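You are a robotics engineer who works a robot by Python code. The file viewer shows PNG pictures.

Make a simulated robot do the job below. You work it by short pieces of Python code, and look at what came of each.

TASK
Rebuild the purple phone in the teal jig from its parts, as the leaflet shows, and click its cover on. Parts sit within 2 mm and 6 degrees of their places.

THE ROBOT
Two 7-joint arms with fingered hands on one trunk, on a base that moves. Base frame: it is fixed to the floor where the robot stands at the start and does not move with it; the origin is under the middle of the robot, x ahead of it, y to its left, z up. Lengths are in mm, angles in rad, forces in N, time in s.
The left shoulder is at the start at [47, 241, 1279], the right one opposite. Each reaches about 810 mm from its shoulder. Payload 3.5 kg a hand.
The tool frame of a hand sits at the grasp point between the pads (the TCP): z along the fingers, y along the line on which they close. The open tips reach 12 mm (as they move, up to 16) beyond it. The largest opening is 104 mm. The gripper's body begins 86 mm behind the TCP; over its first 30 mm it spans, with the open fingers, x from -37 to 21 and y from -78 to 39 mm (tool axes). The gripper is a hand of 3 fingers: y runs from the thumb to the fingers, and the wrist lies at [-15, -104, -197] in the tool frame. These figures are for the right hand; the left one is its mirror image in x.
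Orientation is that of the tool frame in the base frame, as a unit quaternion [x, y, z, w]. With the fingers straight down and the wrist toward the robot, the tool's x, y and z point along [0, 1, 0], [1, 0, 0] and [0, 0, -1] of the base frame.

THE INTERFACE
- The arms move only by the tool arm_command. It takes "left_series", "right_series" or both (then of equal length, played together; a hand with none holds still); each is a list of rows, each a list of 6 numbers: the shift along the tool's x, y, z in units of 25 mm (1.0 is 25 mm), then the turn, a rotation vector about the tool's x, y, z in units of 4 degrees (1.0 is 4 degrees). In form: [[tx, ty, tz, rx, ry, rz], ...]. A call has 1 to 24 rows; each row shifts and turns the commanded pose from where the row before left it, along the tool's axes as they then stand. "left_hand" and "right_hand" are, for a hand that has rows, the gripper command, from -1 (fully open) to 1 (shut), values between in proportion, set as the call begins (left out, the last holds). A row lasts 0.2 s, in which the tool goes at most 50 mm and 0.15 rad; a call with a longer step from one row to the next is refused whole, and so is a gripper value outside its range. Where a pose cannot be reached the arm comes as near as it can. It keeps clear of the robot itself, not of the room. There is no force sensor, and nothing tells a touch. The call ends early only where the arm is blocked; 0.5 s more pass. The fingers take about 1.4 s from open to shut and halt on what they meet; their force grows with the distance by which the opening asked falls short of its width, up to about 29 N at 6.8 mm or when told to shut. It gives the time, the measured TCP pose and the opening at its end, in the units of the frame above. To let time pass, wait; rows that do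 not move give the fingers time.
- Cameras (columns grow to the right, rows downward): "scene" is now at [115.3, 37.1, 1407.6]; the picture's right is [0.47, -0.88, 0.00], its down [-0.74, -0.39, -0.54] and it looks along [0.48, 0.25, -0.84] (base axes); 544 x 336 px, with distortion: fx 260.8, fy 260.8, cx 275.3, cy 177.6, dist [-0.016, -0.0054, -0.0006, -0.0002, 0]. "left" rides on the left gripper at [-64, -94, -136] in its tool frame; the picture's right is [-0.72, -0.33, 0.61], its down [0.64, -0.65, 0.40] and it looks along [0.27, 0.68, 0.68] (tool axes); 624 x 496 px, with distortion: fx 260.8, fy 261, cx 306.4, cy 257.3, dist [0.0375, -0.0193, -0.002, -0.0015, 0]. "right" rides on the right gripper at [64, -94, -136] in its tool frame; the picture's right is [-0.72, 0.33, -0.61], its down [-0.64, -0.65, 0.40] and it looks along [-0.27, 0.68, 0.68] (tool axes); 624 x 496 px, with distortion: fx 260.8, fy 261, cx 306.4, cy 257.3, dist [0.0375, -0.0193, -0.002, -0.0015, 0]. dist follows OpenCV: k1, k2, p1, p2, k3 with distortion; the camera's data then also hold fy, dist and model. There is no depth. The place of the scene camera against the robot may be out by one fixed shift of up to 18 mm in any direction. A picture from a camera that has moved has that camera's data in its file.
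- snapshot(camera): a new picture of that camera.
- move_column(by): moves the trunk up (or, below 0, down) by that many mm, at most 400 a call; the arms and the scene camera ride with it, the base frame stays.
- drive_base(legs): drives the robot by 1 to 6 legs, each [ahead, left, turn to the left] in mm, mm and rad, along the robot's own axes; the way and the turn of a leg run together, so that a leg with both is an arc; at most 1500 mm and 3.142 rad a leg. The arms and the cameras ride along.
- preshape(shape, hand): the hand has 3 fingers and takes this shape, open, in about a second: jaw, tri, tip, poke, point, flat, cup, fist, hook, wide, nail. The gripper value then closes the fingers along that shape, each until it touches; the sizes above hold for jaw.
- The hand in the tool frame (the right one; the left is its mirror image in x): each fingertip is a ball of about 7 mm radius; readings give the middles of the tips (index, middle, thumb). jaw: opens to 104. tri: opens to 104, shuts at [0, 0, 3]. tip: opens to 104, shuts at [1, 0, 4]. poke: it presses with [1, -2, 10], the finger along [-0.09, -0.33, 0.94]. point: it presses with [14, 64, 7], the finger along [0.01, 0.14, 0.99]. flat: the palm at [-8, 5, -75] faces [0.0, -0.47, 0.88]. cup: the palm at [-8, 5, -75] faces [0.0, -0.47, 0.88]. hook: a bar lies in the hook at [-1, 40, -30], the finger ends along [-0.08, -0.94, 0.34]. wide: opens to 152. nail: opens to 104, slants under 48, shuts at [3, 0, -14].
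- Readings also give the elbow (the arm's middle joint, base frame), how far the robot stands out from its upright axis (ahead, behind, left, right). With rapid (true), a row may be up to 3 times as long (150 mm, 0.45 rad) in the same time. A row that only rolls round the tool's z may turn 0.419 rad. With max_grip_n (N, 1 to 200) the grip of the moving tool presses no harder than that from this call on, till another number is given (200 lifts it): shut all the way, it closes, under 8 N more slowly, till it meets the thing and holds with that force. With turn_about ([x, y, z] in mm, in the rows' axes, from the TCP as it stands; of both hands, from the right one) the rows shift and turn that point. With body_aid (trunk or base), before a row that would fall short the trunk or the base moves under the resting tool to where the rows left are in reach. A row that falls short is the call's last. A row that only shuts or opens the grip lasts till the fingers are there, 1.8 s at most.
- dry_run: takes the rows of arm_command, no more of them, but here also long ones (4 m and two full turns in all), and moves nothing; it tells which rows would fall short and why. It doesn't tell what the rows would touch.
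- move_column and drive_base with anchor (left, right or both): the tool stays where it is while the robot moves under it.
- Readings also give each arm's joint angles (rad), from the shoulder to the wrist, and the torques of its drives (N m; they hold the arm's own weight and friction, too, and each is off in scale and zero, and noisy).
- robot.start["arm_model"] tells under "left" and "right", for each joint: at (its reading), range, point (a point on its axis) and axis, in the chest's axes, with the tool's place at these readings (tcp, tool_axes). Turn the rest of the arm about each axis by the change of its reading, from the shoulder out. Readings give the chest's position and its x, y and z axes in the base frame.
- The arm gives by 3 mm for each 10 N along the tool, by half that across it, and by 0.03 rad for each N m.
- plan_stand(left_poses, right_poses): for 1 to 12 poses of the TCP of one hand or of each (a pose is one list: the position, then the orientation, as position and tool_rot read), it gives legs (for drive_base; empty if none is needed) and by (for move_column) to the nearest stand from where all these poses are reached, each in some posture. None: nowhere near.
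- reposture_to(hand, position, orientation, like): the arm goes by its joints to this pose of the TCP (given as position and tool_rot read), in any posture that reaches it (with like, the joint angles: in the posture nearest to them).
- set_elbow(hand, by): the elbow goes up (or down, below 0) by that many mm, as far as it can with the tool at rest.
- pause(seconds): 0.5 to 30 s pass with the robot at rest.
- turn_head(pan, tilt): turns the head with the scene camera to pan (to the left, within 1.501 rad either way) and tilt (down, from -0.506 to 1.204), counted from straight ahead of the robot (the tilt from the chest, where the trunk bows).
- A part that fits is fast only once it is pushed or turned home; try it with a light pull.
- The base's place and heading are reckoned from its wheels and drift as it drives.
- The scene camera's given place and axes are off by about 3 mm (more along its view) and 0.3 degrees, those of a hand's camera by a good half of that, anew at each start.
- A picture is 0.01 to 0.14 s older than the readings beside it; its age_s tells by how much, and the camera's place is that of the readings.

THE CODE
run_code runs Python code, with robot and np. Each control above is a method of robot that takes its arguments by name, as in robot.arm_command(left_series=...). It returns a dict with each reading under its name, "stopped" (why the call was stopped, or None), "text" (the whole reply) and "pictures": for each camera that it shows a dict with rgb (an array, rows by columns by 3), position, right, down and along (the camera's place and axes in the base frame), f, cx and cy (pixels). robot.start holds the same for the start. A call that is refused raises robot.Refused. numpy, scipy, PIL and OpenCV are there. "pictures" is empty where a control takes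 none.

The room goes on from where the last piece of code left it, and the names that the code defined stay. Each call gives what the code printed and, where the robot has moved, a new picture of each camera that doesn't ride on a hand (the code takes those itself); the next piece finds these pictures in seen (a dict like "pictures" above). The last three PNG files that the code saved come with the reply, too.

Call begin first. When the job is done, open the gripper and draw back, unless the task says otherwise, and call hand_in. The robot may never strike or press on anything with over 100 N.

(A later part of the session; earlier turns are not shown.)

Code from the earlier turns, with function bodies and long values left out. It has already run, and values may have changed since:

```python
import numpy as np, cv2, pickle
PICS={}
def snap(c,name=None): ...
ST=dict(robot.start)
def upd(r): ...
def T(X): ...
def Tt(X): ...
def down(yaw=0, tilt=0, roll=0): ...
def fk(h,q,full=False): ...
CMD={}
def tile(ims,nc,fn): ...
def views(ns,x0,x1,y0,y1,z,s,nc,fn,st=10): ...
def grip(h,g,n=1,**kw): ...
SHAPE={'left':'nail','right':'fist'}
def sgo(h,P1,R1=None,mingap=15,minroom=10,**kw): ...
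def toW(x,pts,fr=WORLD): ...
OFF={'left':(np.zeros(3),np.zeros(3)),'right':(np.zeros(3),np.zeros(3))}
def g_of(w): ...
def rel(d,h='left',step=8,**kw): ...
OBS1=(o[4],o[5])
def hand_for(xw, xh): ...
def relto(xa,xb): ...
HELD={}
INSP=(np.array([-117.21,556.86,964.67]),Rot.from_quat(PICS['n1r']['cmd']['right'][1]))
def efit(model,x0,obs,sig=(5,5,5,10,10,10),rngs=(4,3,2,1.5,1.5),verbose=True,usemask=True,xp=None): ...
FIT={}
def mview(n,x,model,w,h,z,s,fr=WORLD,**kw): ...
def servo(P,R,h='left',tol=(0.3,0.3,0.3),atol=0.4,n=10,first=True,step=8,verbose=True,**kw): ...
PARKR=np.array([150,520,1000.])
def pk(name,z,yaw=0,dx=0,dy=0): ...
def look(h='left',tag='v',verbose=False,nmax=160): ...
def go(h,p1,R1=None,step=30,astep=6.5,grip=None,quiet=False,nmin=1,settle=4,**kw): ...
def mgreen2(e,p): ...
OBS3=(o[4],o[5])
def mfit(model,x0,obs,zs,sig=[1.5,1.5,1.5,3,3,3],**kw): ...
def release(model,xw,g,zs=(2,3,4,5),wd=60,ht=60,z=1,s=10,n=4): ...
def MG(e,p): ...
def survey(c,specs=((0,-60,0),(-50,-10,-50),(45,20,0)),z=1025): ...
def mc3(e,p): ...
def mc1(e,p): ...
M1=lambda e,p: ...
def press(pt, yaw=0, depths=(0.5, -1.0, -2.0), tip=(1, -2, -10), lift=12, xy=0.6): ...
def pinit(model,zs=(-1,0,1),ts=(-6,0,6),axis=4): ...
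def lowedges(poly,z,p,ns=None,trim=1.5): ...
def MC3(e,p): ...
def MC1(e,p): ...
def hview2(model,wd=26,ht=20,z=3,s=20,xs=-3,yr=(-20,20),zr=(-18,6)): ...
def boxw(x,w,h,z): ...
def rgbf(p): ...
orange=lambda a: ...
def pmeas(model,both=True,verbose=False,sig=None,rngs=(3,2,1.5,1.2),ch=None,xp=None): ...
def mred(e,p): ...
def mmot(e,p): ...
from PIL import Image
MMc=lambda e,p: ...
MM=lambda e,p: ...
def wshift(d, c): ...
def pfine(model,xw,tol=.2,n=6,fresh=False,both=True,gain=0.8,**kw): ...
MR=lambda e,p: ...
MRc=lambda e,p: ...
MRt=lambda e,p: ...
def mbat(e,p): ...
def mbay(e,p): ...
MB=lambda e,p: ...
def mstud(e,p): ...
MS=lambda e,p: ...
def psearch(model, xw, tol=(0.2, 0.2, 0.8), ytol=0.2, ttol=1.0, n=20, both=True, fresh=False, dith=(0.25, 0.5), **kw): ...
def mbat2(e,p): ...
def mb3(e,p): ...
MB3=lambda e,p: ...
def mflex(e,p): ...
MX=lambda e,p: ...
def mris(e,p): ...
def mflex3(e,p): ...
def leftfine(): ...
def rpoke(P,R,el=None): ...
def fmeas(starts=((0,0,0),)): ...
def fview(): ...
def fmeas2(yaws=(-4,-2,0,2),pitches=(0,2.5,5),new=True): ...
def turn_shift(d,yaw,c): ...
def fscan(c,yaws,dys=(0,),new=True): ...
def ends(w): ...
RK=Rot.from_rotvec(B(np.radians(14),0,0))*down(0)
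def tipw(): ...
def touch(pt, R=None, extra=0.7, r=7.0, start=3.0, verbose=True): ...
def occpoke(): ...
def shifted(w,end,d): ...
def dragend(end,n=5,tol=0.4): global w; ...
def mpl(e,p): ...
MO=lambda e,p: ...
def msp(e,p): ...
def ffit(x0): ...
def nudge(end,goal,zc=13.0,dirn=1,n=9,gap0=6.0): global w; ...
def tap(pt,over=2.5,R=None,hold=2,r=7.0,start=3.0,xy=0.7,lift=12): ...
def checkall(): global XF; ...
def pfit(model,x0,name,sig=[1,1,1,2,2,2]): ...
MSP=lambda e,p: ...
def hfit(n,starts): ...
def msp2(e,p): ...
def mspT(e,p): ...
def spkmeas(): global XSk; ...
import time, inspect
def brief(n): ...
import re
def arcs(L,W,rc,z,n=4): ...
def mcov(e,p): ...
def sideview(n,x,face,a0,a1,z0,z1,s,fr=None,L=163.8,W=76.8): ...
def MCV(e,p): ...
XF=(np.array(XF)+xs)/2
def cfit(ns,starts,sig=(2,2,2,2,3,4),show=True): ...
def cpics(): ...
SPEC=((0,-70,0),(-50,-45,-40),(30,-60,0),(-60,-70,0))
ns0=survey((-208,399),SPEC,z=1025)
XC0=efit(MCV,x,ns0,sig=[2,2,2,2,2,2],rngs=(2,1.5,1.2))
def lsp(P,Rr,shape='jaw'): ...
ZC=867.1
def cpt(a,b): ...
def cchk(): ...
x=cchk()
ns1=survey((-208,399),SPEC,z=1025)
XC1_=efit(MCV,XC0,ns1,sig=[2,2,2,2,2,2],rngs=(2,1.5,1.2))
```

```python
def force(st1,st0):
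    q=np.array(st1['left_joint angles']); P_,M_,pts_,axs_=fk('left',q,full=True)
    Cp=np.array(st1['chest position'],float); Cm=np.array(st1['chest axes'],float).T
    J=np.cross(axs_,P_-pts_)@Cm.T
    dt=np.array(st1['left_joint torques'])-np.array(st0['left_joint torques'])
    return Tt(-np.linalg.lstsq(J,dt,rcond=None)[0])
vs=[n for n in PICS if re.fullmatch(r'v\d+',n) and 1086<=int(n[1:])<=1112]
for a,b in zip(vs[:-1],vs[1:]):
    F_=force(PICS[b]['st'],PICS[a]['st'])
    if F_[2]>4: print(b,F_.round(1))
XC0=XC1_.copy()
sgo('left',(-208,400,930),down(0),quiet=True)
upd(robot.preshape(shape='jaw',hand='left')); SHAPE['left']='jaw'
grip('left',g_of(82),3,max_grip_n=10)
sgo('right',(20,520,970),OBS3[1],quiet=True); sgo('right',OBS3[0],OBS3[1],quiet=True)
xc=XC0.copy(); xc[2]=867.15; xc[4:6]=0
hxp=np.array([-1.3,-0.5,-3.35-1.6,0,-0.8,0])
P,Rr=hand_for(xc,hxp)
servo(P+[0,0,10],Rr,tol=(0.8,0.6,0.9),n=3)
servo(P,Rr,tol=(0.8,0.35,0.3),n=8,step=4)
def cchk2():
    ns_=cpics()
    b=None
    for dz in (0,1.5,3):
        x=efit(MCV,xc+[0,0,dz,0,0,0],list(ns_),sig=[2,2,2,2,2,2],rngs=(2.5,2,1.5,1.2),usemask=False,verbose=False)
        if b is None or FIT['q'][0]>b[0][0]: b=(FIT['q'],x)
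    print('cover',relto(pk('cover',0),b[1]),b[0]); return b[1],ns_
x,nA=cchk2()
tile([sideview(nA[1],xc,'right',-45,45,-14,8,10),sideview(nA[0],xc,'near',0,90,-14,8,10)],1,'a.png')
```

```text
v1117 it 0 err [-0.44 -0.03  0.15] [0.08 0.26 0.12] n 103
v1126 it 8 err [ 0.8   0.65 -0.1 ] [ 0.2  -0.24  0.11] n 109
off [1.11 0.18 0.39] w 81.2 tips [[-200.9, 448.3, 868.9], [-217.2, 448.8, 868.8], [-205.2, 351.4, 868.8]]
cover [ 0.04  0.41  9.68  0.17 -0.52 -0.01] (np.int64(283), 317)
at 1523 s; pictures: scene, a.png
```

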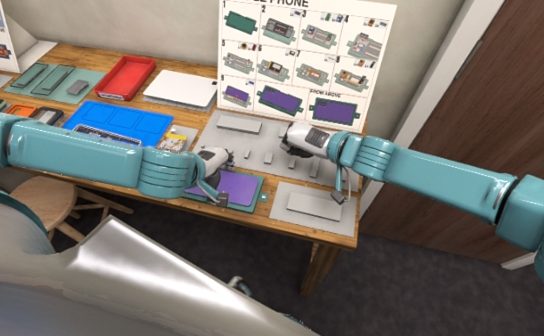

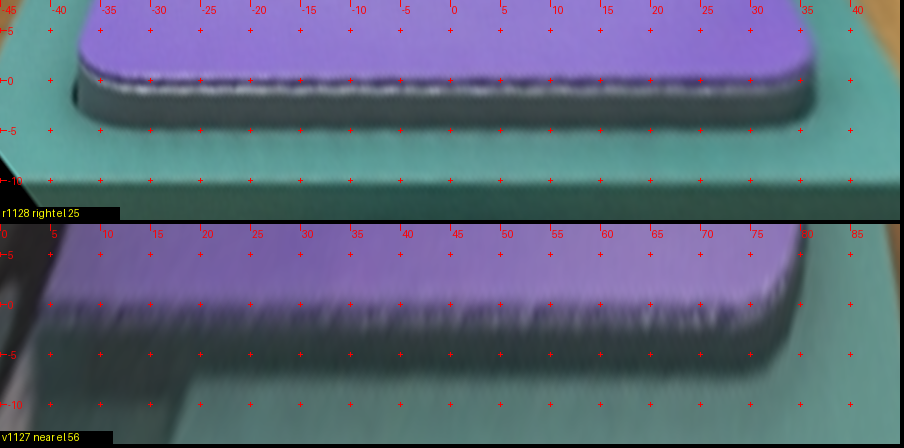

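```python
grip('left',1.0,1,max_grip_n=2); grip('left',None,2); print(ST['left_grip_width'],ST['left_fingertips'])
x,nB=cchk2()
if ST['left_grip_width']>68:
    rel([0,0,3],step=1)
    x,nC=cchk2()
    tile([sideview(n_[1],xc,'right',-45,45,-14,10,10) for n_ in (nA,nB,nC)]+[sideview(n_[0],xc,'near',0,90,-14,10,10) for n_ in (nA,nC)],1,'a.png')
```

```text
75.4 [[-5.6, 42.9, 4.0], [11.9, 43.3, 3.9], [0.9, -46.1, 2.8]]
off [1.11 0.   0.59] w 75.4 tips [[-200.7, 443.1, 869.0], [-218.2, 443.4, 869.0], [-206.8, 354.0, 868.6]]
cover [ 0.1   0.36  9.61  0.16 -0.6  -0.02] (np.int64(248), 292)
off [0.18 0.41 0.89] w 74.6 tips [[-200.9, 441.3, 872.7], [-218.8, 442.7, 871.9], [-206.0, 355.4, 871.2]]
cover [-0.55  0.56  9.72  0.13 -0.32 -0.31] (np.int64(235), 286)
at 1526 s; pictures: scene, a.png
```

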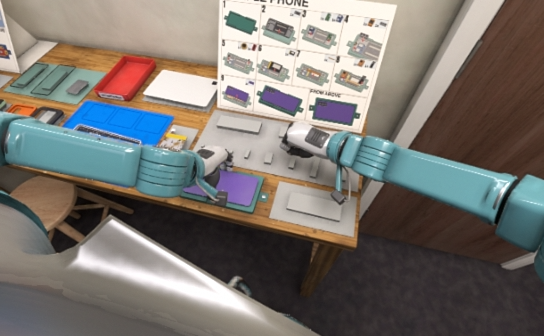

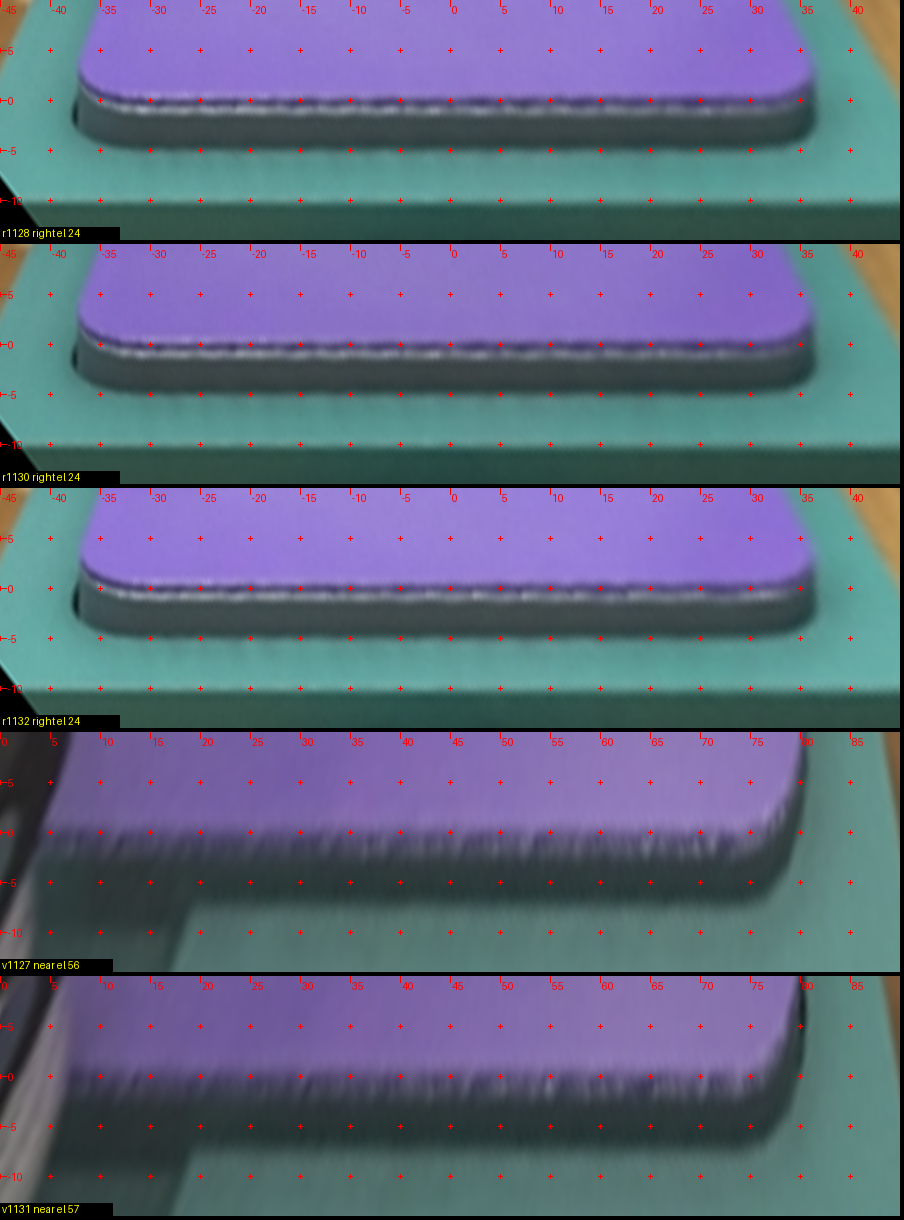

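```python
grip('left',g_of(86),3); print(ST['left_grip_width'])
rel([0,0,25],step=8)
x,nD=cchk2()
print(vs)
for a,b in zip(vs[:-1],vs[1:]):
    F_=force(PICS[b]['st'],PICS[a]['st'])
    if abs(F_[2])>4: print(b,F_.round(1),PICS[b]['st']['left_position'])
```

```text
87.1
off [-0.12 -0.36 -0.99] w 87.1 tips [[-202.0, 449.5, 895.8], [-218.8, 449.5, 895.1], [-207.0, 348.7, 895.4]]
cover [-0.56  0.51  9.75  0.08 -0.34 -0.25] (np.int64(266), 308)
['v1086', 'v1087', 'v1088', 'v1089', 'v1091', 'v1092', 'v1093', 'v1094', 'v1095', 'v1096', 'v1097', 'v1098', 'v1099', 'v1100', 'v1101', 'v1102', 'v1103', 'v1104', 'v1105', 'v1106', 'v1107', 'v1108', 'v1109', 'v1110', 'v1111', 'v1112']
at 1529 s; pictures: scene
```

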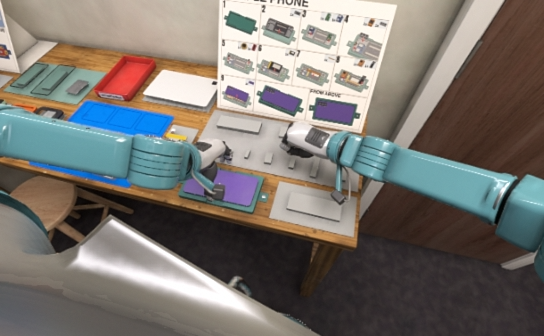

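```python
for a,b in zip(vs[:-1],vs[1:]):
    F_=1000*force(PICS[b]['st'],PICS[a]['st'])
    if F_[2]>4: print(b,F_.round(1),T(np.array(PICS[b]['st']['left_position'])),PICS[b]['st']['left_fingertips'][0],PICS[a]['st']['left_fingertips'][0])
print('pull', (1000*force(PICS[nC[0]]['st'],PICS[nB[0]]['st'])).round(1))
```

```text
v1088 [-1.6 -0.4 13.3] [-211.5  397.4  876.1] [-2.6, 0.8, 2.5] [-2.6, 0.8, 2.5]
v1093 [-1.4 -0.7 11.3] [-239.6  426.   876.8] [-1.2, -0.1, 2.5] [-1.2, -0.1, 2.5]
v1095 [-0.1 -1.5  9.4] [-278.7  407.7  877.7] [-1.4, -0.8, 2.8] [-1.4, -0.8, 2.8]
v1099 [-1.5 -1.4 12.4] [-277.8  372.4  877.3] [-1.9, 1.3, 3.2] [-3.3, 0.1, 3.0]
v1102 [ 0.8 -1.  10.5] [-211.5  370.4  877. ] [-2.3, -0.5, 3.1] [-3.2, -0.1, 3.4]
v1107 [-2.3 -2.4 13.2] [-142.2  371.8  877.4] [-2.1, -0.3, 2.8] [-3.3, 0.0, 2.9]
v1109 [-0.1 -0.7 11.1] [-143.7  423.4  876.5] [-1.9, -0.6, 3.2] [-3.5, 0.1, 2.8]
v1112 [-0.7 -3.9 13.4] [-196.9  425.9  877.6] [-1.8, -0.1, 3.7] [-2.8, -0.1, 3.5]
pull [-0.1 -0.9  0.7]
at 1529 s; pictures: none, as the robot has not moved
```

```python
XC0=np.array([XF[0]-0.5,XF[1]+0.45,867.25,0.12,0,0])
sgo('right',(20,520,970),OBS3[1],quiet=True)
sgo('left',(-208,420,925),down(0),quiet=True)
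upd(robot.preshape(shape='poke',hand='left')); SHAPE['left']='poke'
grip('left',-1,1,max_grip_n=4)
def firm(a,b,Fg=22,dmax=11.5):
    tgt=cpt(a,b); off=Tt(RK.apply(np.array(ST['left_fingertips'][0]))); P=tgt+[0,0,7]-off
    sgo('left',P+[0,0,13]-OFF['left'][0],RK,quiet=True,settle=1,step=15,minroom=-20)
    servo(P+[0,0,3],RK,tol=(0.9,0.9,0.7),n=3,verbose=False,step=4)
    st0=dict(ST); hgt=tipw()[2]-tgt[2]-7; C=Tt(CMD['left'][0]); Rc=CMD['left'][1]; d=6.5
    while True:
        go('left',C-[0,0,hgt+d],Rc,quiet=True,step=2.5,settle=3)
        F_=1000*force(ST,st0); look(nmax=80); t=tipw()-tgt-[0,0,7]
        print((a,b),'depth',round(d,1),'F',F_.round(1),'tip',t.round(1),ST['left_fingertips'][0])
        if F_[2]>Fg-2 or d>=dmax or np.abs(t[:2]).max()>4: break
        d=min(dmax,d+min(2.5,max(1,(Fg-F_[2])/2.3)))
    go('left',C+[0,0,10],Rc,quiet=True,step=5,settle=1)
firm(0,0)
```

```text
(0, 0) depth 6.5 F [-2.2 -3.6 14.7] tip [ 0.8 -2.4 -0.7] [-1.8, -0.9, 3.2]
(0, 0) depth 9.0 F [-2.1 -2.8 18.7] tip [ 2.3 -1.8 -0.7] [-3.1, -0.4, 3.7]
(0, 0) depth 10.4 F [-3.2 -5.6 22.9] tip [ 2.4 -2.  -1. ] [-3.1, -0.4, 3.7]
at 1545 s; pictures: scene
```

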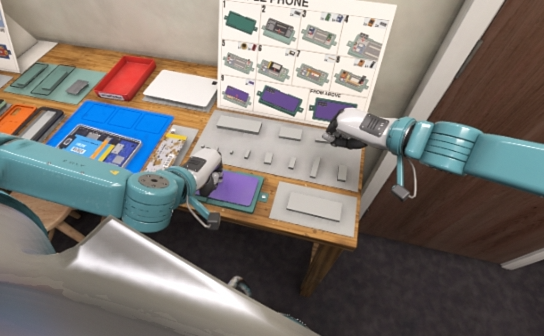

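```python
for a,b in ((-28,26),(-68,4),(-66,-25),(0,-27),(66,-25),(66,25),(15,26)):
    firm(a,b,Fg=20.5,dmax=10.5)
```

```text
(-28, 26) depth 6.5 F [ 0.1  0.9 13.7] tip [0.7 1.  0. ] [-1.6, 0.5, 2.8]
(-28, 26) depth 9.0 F [-1.  -0.4 18.5] tip [0.8 0.4 0.2] [-1.6, 0.5, 2.8]
(-28, 26) depth 10.0 F [-1.4 -2.7 21.7] tip [0.7 0.9 0.1] [-1.6, 0.5, 2.8]
(-68, 4) depth 6.5 F [-0.3  0.1 14.8] tip [ 1.6 -1.6  0.5] [-2.6, 0.1, 2.6]
(-68, 4) depth 9.0 F [-0.2 -0.3 17.8] tip [ 1.2 -1.2 -0.3] [-2.4, -0.5, 3.2]
(-68, 4) depth 10.1 F [-1.7 -2.8 21.2] tip [ 0.6 -2.4 -0. ] [-1.8, -0.9, 1.9]
(-66, -25) depth 6.5 F [-1.1  0.7 11.3] tip [ 1.2 -1.  -0.4] [-2.1, -0.3, 3.3]
(-66, -25) depth 9.0 F [-1.7 -1.  18.5] tip [ 0.6  0.3 -0.3] [-1.5, 1.3, 3.3]
(0, -27) depth 6.5 F [-2.  -1.5 14.1] tip [ 0.7  0.4 -0.2] [-2.3, -0.1, 3.3]
(0, -27) depth 9.0 F [-4.  -5.3 22.3] tip [0.9 1.  0.6] [-2.4, 0.9, 2.9]
(66, -25) depth 6.5 F [-0.4 -0.1 14.4] tip [ 0.2  0.5 -0.4] [-1.9, 0.7, 3.3]
(66, -25) depth 9.0 F [-1.1 -1.8 22.2] tip [ 0.3  0.2 -0.3] [-1.9, 0.7, 3.3]
(66, 25) depth 6.5 F [-0.3 -0.3 12.3] tip [0.9 2.6 0.7] [-2.1, 0.5, 2.5]
(66, 25) depth 9.0 F [-0.5 -1.2 18.9] tip [0.8 2.4 0.4] [-2.1, 0.5, 2.5]
(15, 26) depth 6.5 F [-1.3  0.  10.7] tip [-1.3 -0.3  0.3] [-1.3, 0.4, 2.8]
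(15, 26) depth 9.0 F [-2.  -1.9 16.8] tip [-1.3  0.1  0.2] [-1.3, 0.4, 2.8]
(15, 26) depth 10.5 F [-3.5 -2.5 19.8] tip [-1.2 -0.2  0.2] [-1.3, 0.4, 2.8]
at 1604 s; pictures: scene
```

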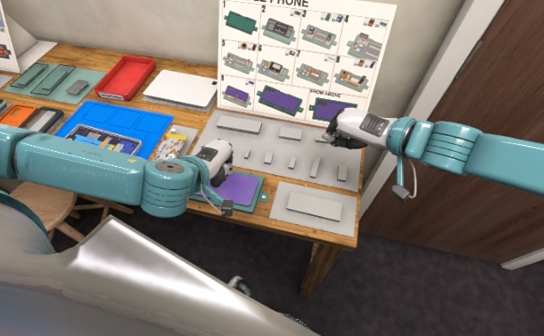

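```python
go('left',(-200,430,925),RK,quiet=True,settle=0)
sgo('left',(-208,430,930),down(0),quiet=True)
upd(robot.preshape(shape='fist',hand='left')); SHAPE['left']='fist'
ns2=survey((-208,399),SPEC,z=1025)
XC2=efit(MCV,XC0,ns2,sig=[2,2,2,2,2,2],rngs=(2,1.5,1.2)); print(relto(pk('cover',0),XC1_),relto(pk('cover',0),XC2))
views(ns2[:2],-305,-111,345,453,867.3,5,1,'a.png')
```

```text
fit [-208.16  399.32  867.26    0.11    0.06   -0.04] in 711/744 med 0.12 sd [0.06 0.03 0.08 0.04 0.13 0.09]
[-0.06  0.45  9.37  0.06  0.06 -0.06] [ 0.    0.58  9.34  0.04  0.06 -0.04]
at 1614 s; pictures: scene, a.png
```

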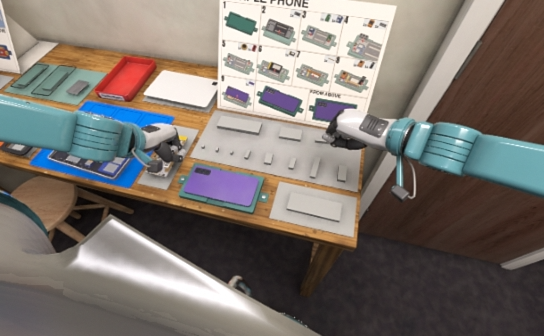

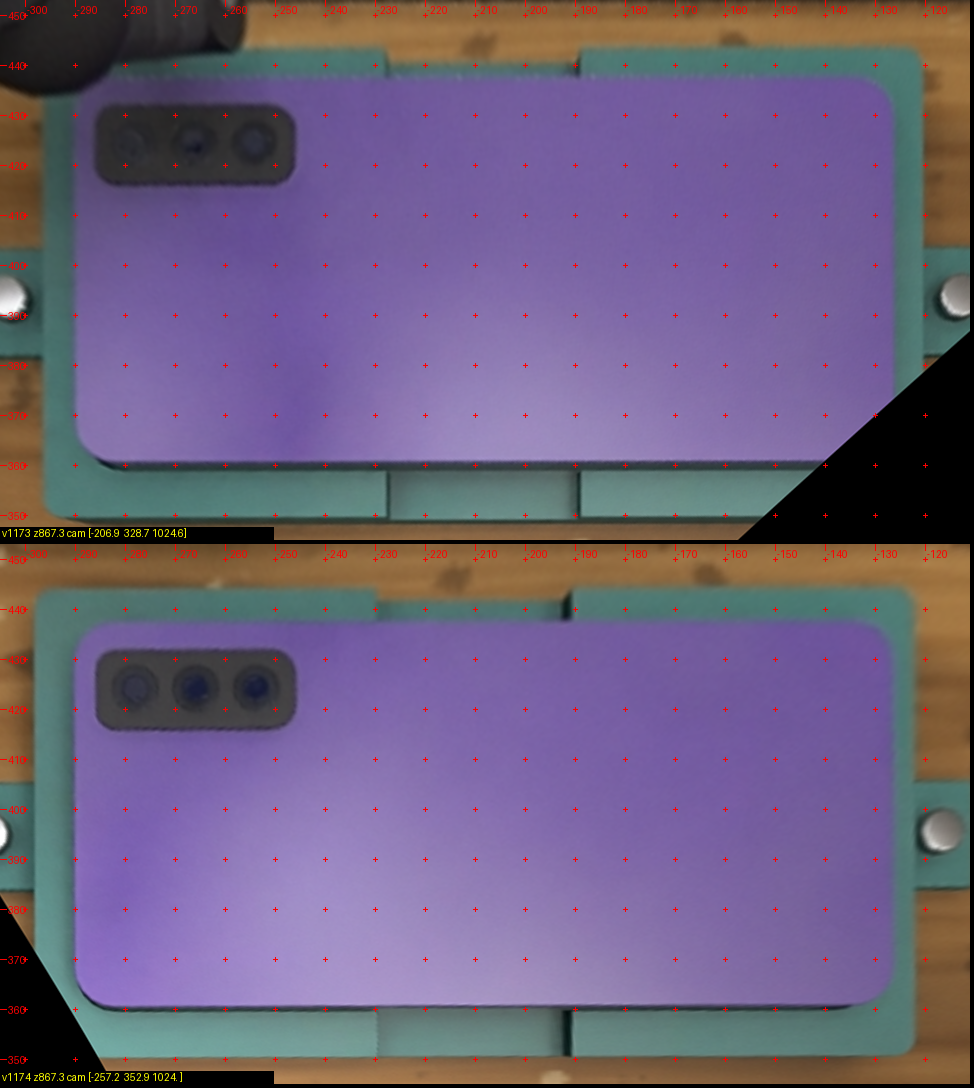

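```python
sgo('left',(-208,400,930),down(0),quiet=True)
upd(robot.preshape(shape='jaw',hand='left')); SHAPE['left']='jaw'
grip('left',g_of(82),3,max_grip_n=10)
sgo('right',OBS3[0],OBS3[1],quiet=True)
xc=XC2.copy(); xc[2]=867.15; xc[4:6]=0
hxp=np.array([-1.3,-0.5,-3.35-0.9,0,-0.8,0])
P,Rr=hand_for(xc,hxp)
servo(P+[0,0,10],Rr,tol=(0.8,0.6,0.9),n=3)
servo(P,Rr,tol=(0.9,0.5,0.35),n=8,step=4)
x,nA=cchk2()
grip('left',1.0,1,max_grip_n=3); grip('left',None,2)
x,nB=cchk2(); seq=[nA,nB]
for i in range(2):
    rel([0,0,1.3],step=1)
    x,n_=cchk2(); seq.append(n_)
    if x[2]-xc[2]>2: break
tile([sideview(n_[1],xc,'right',-45,45,-14,10,10) for n_ in seq],1,'a.png')
```

```text
v1178 it 1 err [-0.04  0.11  0.8 ] [-0.38 -0.1  -0.05] n 107
v1187 it 8 err [0.89 0.19 0.64] [ 0.1   0.02 -0.05] n 104
off [ 1.04 -0.83 -0.01] w 83.5 tips [[-199.7, 447.8, 868.9], [-216.5, 448.1, 869.0], [-205.1, 351.0, 868.8]]
cover [ 0.03  0.55  9.66  0.13 -0.53 -0.03] (np.int64(281), 317)
off [ 1.   -0.84  0.03] w 72.5 tips [[-200.2, 443.5, 869.0], [-216.9, 443.3, 869.0], [-206.1, 354.2, 868.5]]
cover [-0.15  0.02  9.74  0.14 -0.35 -0.27] (np.int64(234), 293)
off [ 0.99 -0.88 -0.4 ] w 72.0 tips [[-200.2, 443.5, 869.8], [-216.9, 443.2, 869.8], [-206.1, 354.2, 869.4]]
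cover [-0.16 -0.01  9.77  0.16 -0.31 -0.28] (np.int64(238), 290)
off [ 0.87 -0.23  0.12] w 69.1 tips [[-200.8, 442.4, 871.8], [-217.2, 441.6, 872.7], [-205.5, 355.6, 871.2]]
cover [ 0.    0.48  9.56  0.19 -0.58 -0.04] (np.int64(243), 278)
at 1638 s; pictures: scene, a.png
```

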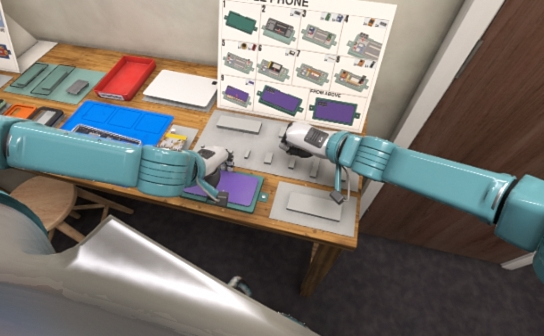

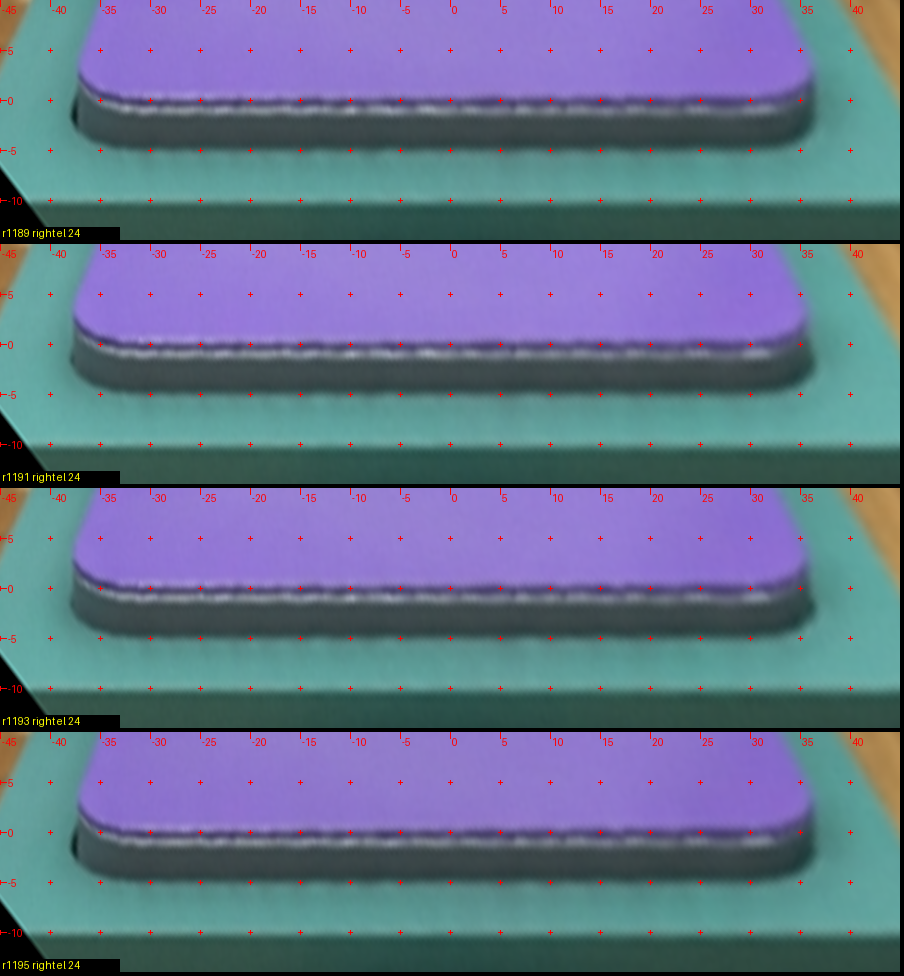

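```python
grip('left',g_of(82),3,max_grip_n=5)
hxp=np.array([-1.3,-0.5,-3.35+0.3,0,-0.8,0])
xc[:2]=x[:2]
P,Rr=hand_for(xc,hxp)
servo(P,Rr,tol=(1.0,0.6,0.45),n=8,step=3)
x,nA=cchk2()
grip('left',1.0,1,max_grip_n=1); grip('left',None,3)
x,nB=cchk2(); seq=[nA,nB]
for i in range(3):
    rel([0,0,1.0],step=1)
    x,n_=cchk2(); seq.append(n_)
    if x[2]-xc[2]>1.9: break
tile([sideview(n_[1],xc,'right',-45,45,-14,10,10) for n_ in seq],1,'a.png')
```

```text
v1198 it 2 err [ 0.02 -0.21  0.39] [ 0.1   0.04 -0.04] n 144
off [ 0.33 -0.9  -0.28] w 79.3 tips [[-201.0, 447.3, 867.2], [-217.9, 447.4, 868.0], [-206.8, 350.5, 866.3]]
cover [ 0.01  0.43  9.68  0.21 -0.5  -0.04] (np.int64(275), 315)
off [ 0.34 -1.   -0.21] w 73.3 tips [[-201.3, 443.6, 867.6], [-217.7, 442.6, 867.7], [-207.0, 354.3, 867.8]]
cover [ 0.08  0.47  9.59  0.21 -0.54 -0.05] (np.int64(257), 286)
off [-0.46 -1.25 -0.33] w 73.2 tips [[-202.1, 443.4, 868.4], [-218.5, 442.3, 868.5], [-207.8, 354.0, 868.7]]
cover [-0.48  0.37  9.77  0.24 -0.32 -0.28] (np.int64(241), 287)
off [-0.45 -1.25 -0.53] w 73.2 tips [[-202.1, 443.4, 869.2], [-218.5, 442.3, 869.3], [-207.8, 354.0, 869.5]]
cover [-0.61  0.33  9.69  0.22 -0.49 -0.25] (np.int64(239), 285)
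off [-0.44 -1.25 -1.55] w 73.2 tips [[-202.1, 443.4, 869.2], [-218.5, 442.3, 869.3], [-207.8, 354.0, 869.4]]
cover [-0.64  0.31  9.75  0.26 -0.27 -0.3 ] (np.int64(236), 282)
at 1648 s; pictures: scene, a.png
```

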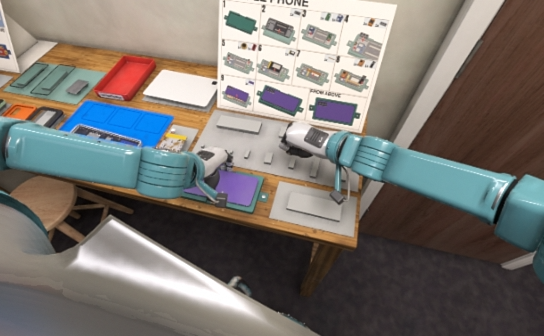

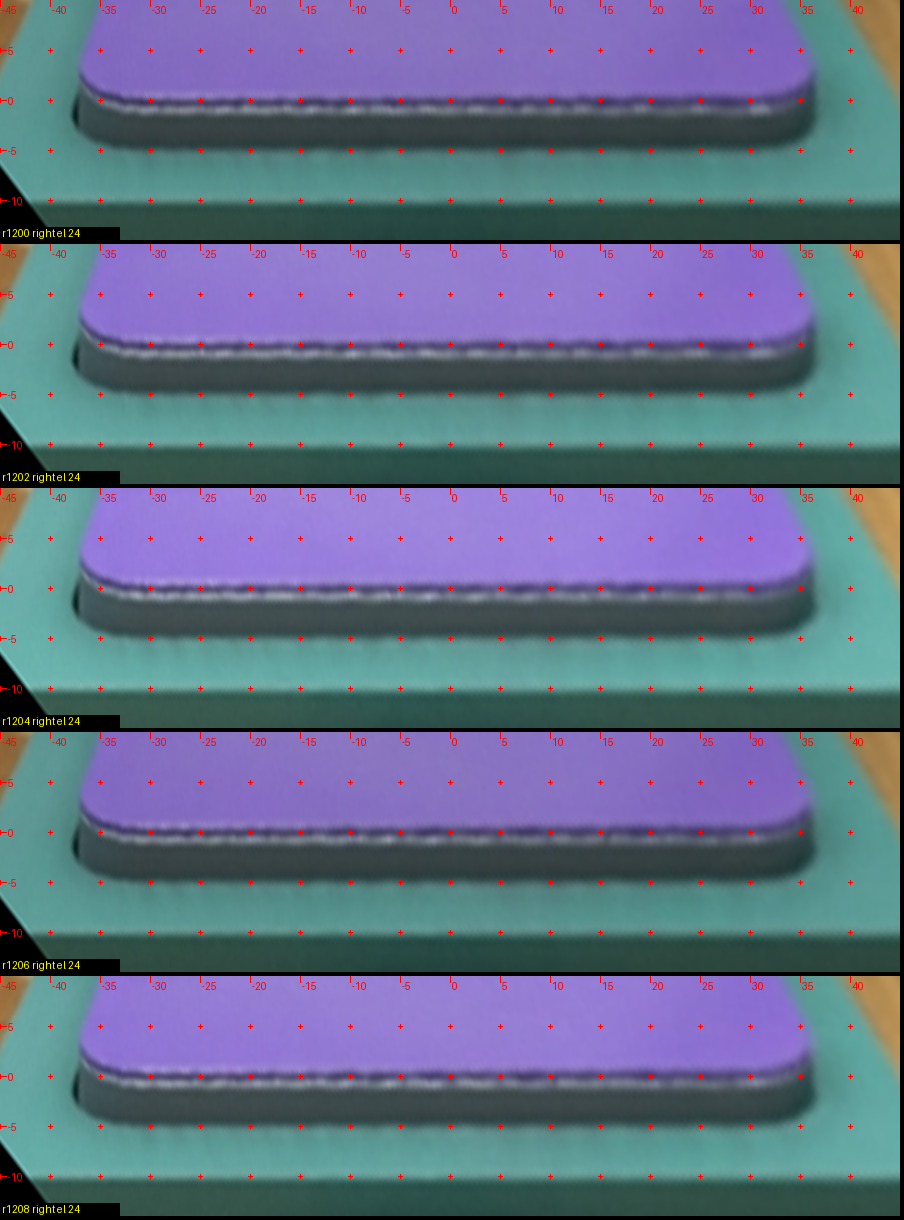

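```python
grip('left',g_of(90),3,max_grip_n=10); print(ST['left_grip_width'])
rel([0,0,35],step=8,settle=1)
sgo('right',(20,520,970),OBS3[1],quiet=True); sgo('right',PARKR+[50,0,0],INSP[1],quiet=True)
sgo('left',(-208,420,935),down(0),quiet=True)
upd(robot.preshape(shape='fist',hand='left')); SHAPE['left']='fist'
ns3=survey((-208,399),SPEC,z=1025)
XC3=efit(MCV,xc,ns3,sig=[2,2,2,2,2,2],rngs=(2,1.5,1.2)); print('vs jig',XC3[:2]-[-208.5,398.84],'top above jig floor',XC3[2]-857.92,XC3[3:])
views(ns3[1:2],-320,-96,335,463,867.3,5,1,'a.png')
sgo('left',(-380,400,1060),down(0),quiet=True)
upd(robot.preshape(shape='jaw',hand='left')); SHAPE['left']='jaw'
grip('left',-1,2,max_grip_n=200)
print(ST['left_grip_width'],ST['right_grip_width'],ST['right_shape'],T(np.array(ST['right_position'])))
p=snap('scene'); Image.fromarray(p['rgb']).resize((1088,672),Image.BICUBIC).save('b.png')
Image.fromarray(robot.start['pictures']['scene']['rgb']).resize((1088,672),Image.BICUBIC).save('c.png')
```

```text
88.7
fit [-208.66  399.09  867.28    0.23    0.05   -0.04] in 717/743 med 0.12 sd [0.06 0.03 0.08 0.04 0.12 0.09]
vs jig [-0.16  0.25] top above jig floor 9.356118545781555 [ 0.23  0.05 -0.04]
95.7 0.0 fist [198.8 522.  999.8]
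at 1668 s; pictures: scene, a.png, b.png, c.png
```

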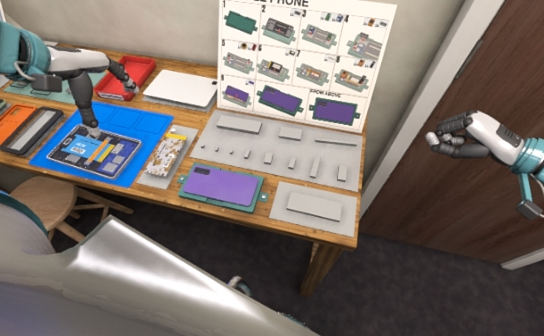

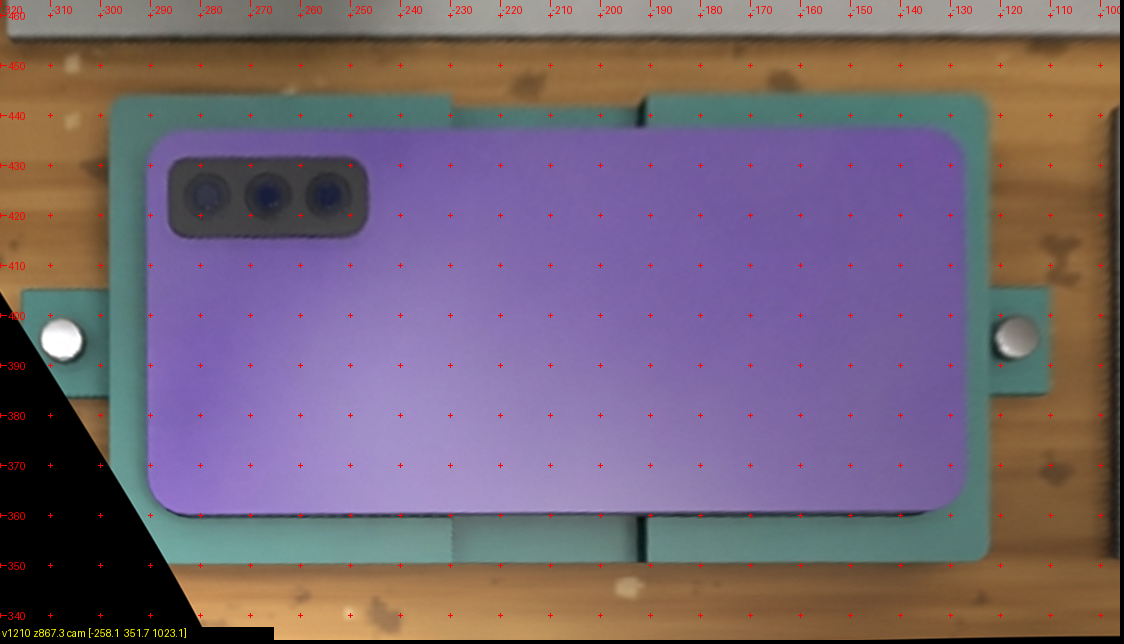

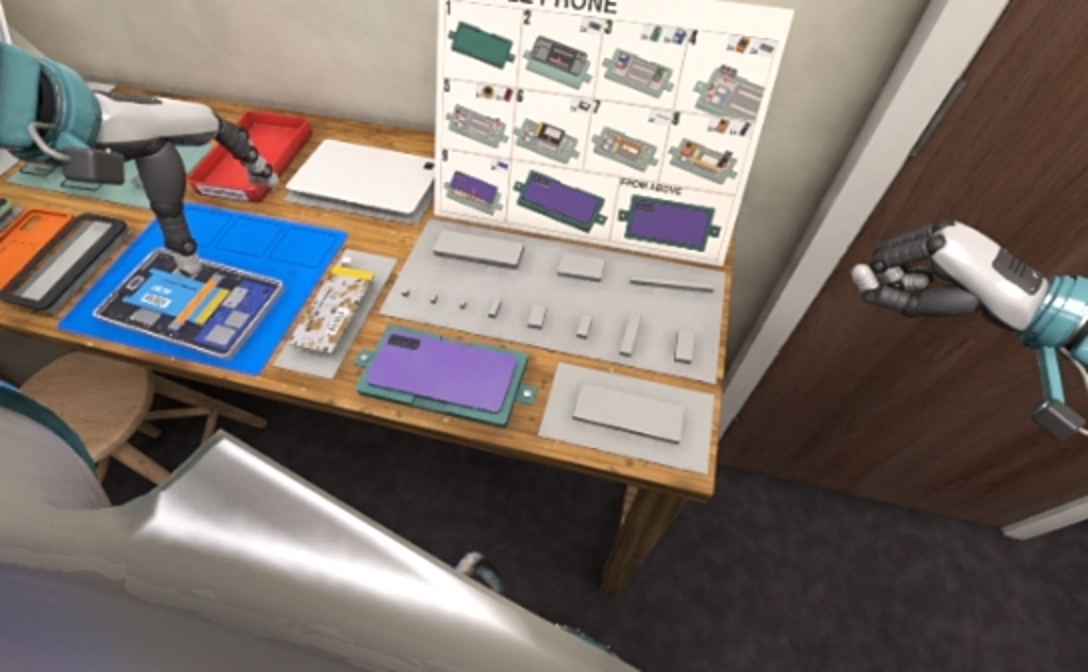

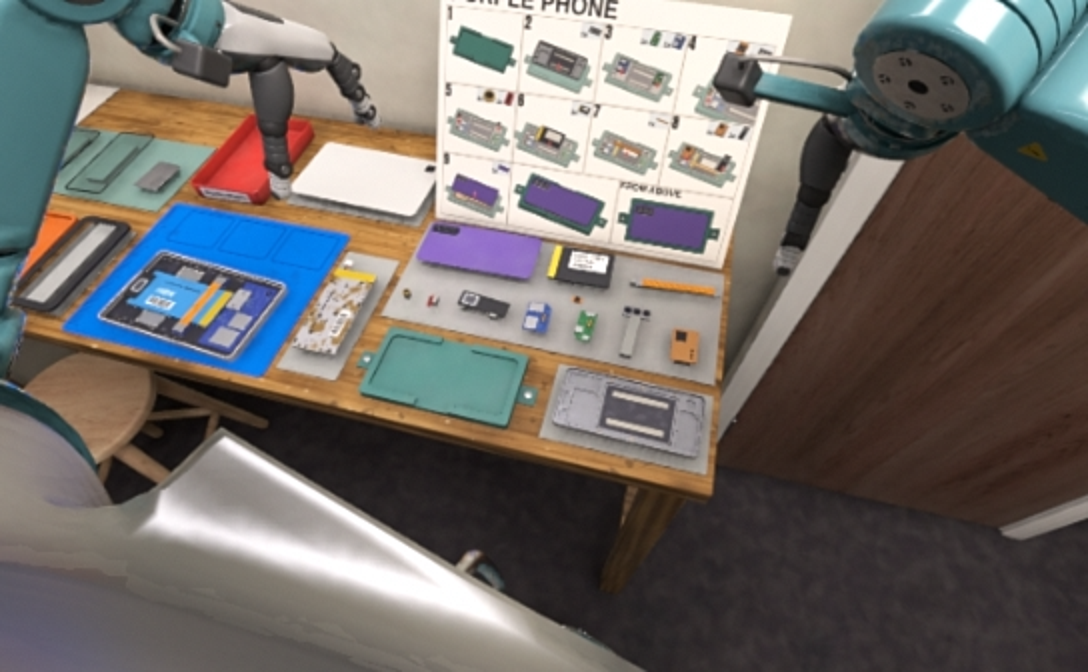

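```python
upd(robot.preshape(shape='jaw',hand='right')); SHAPE['right']='jaw'
r=grip('right',-1,3); r=grip('left',-1,3)
print(ST['left_grip_width'],ST['right_grip_width'],T(np.array(ST['left_position'])),T(np.array(ST['right_position'])),r['stopped'],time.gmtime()[3:5])
```

```text
95.7 103.1 [-381.9  401.7 1059.7] [198.8 522.  999.8] None (4, 44)
at 1673 s; pictures: scene
```

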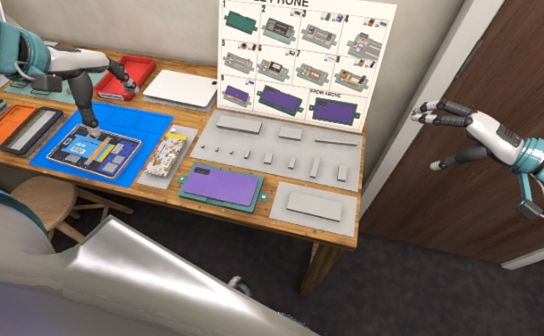

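Request:
hand_in()

```text
Handed in.
```

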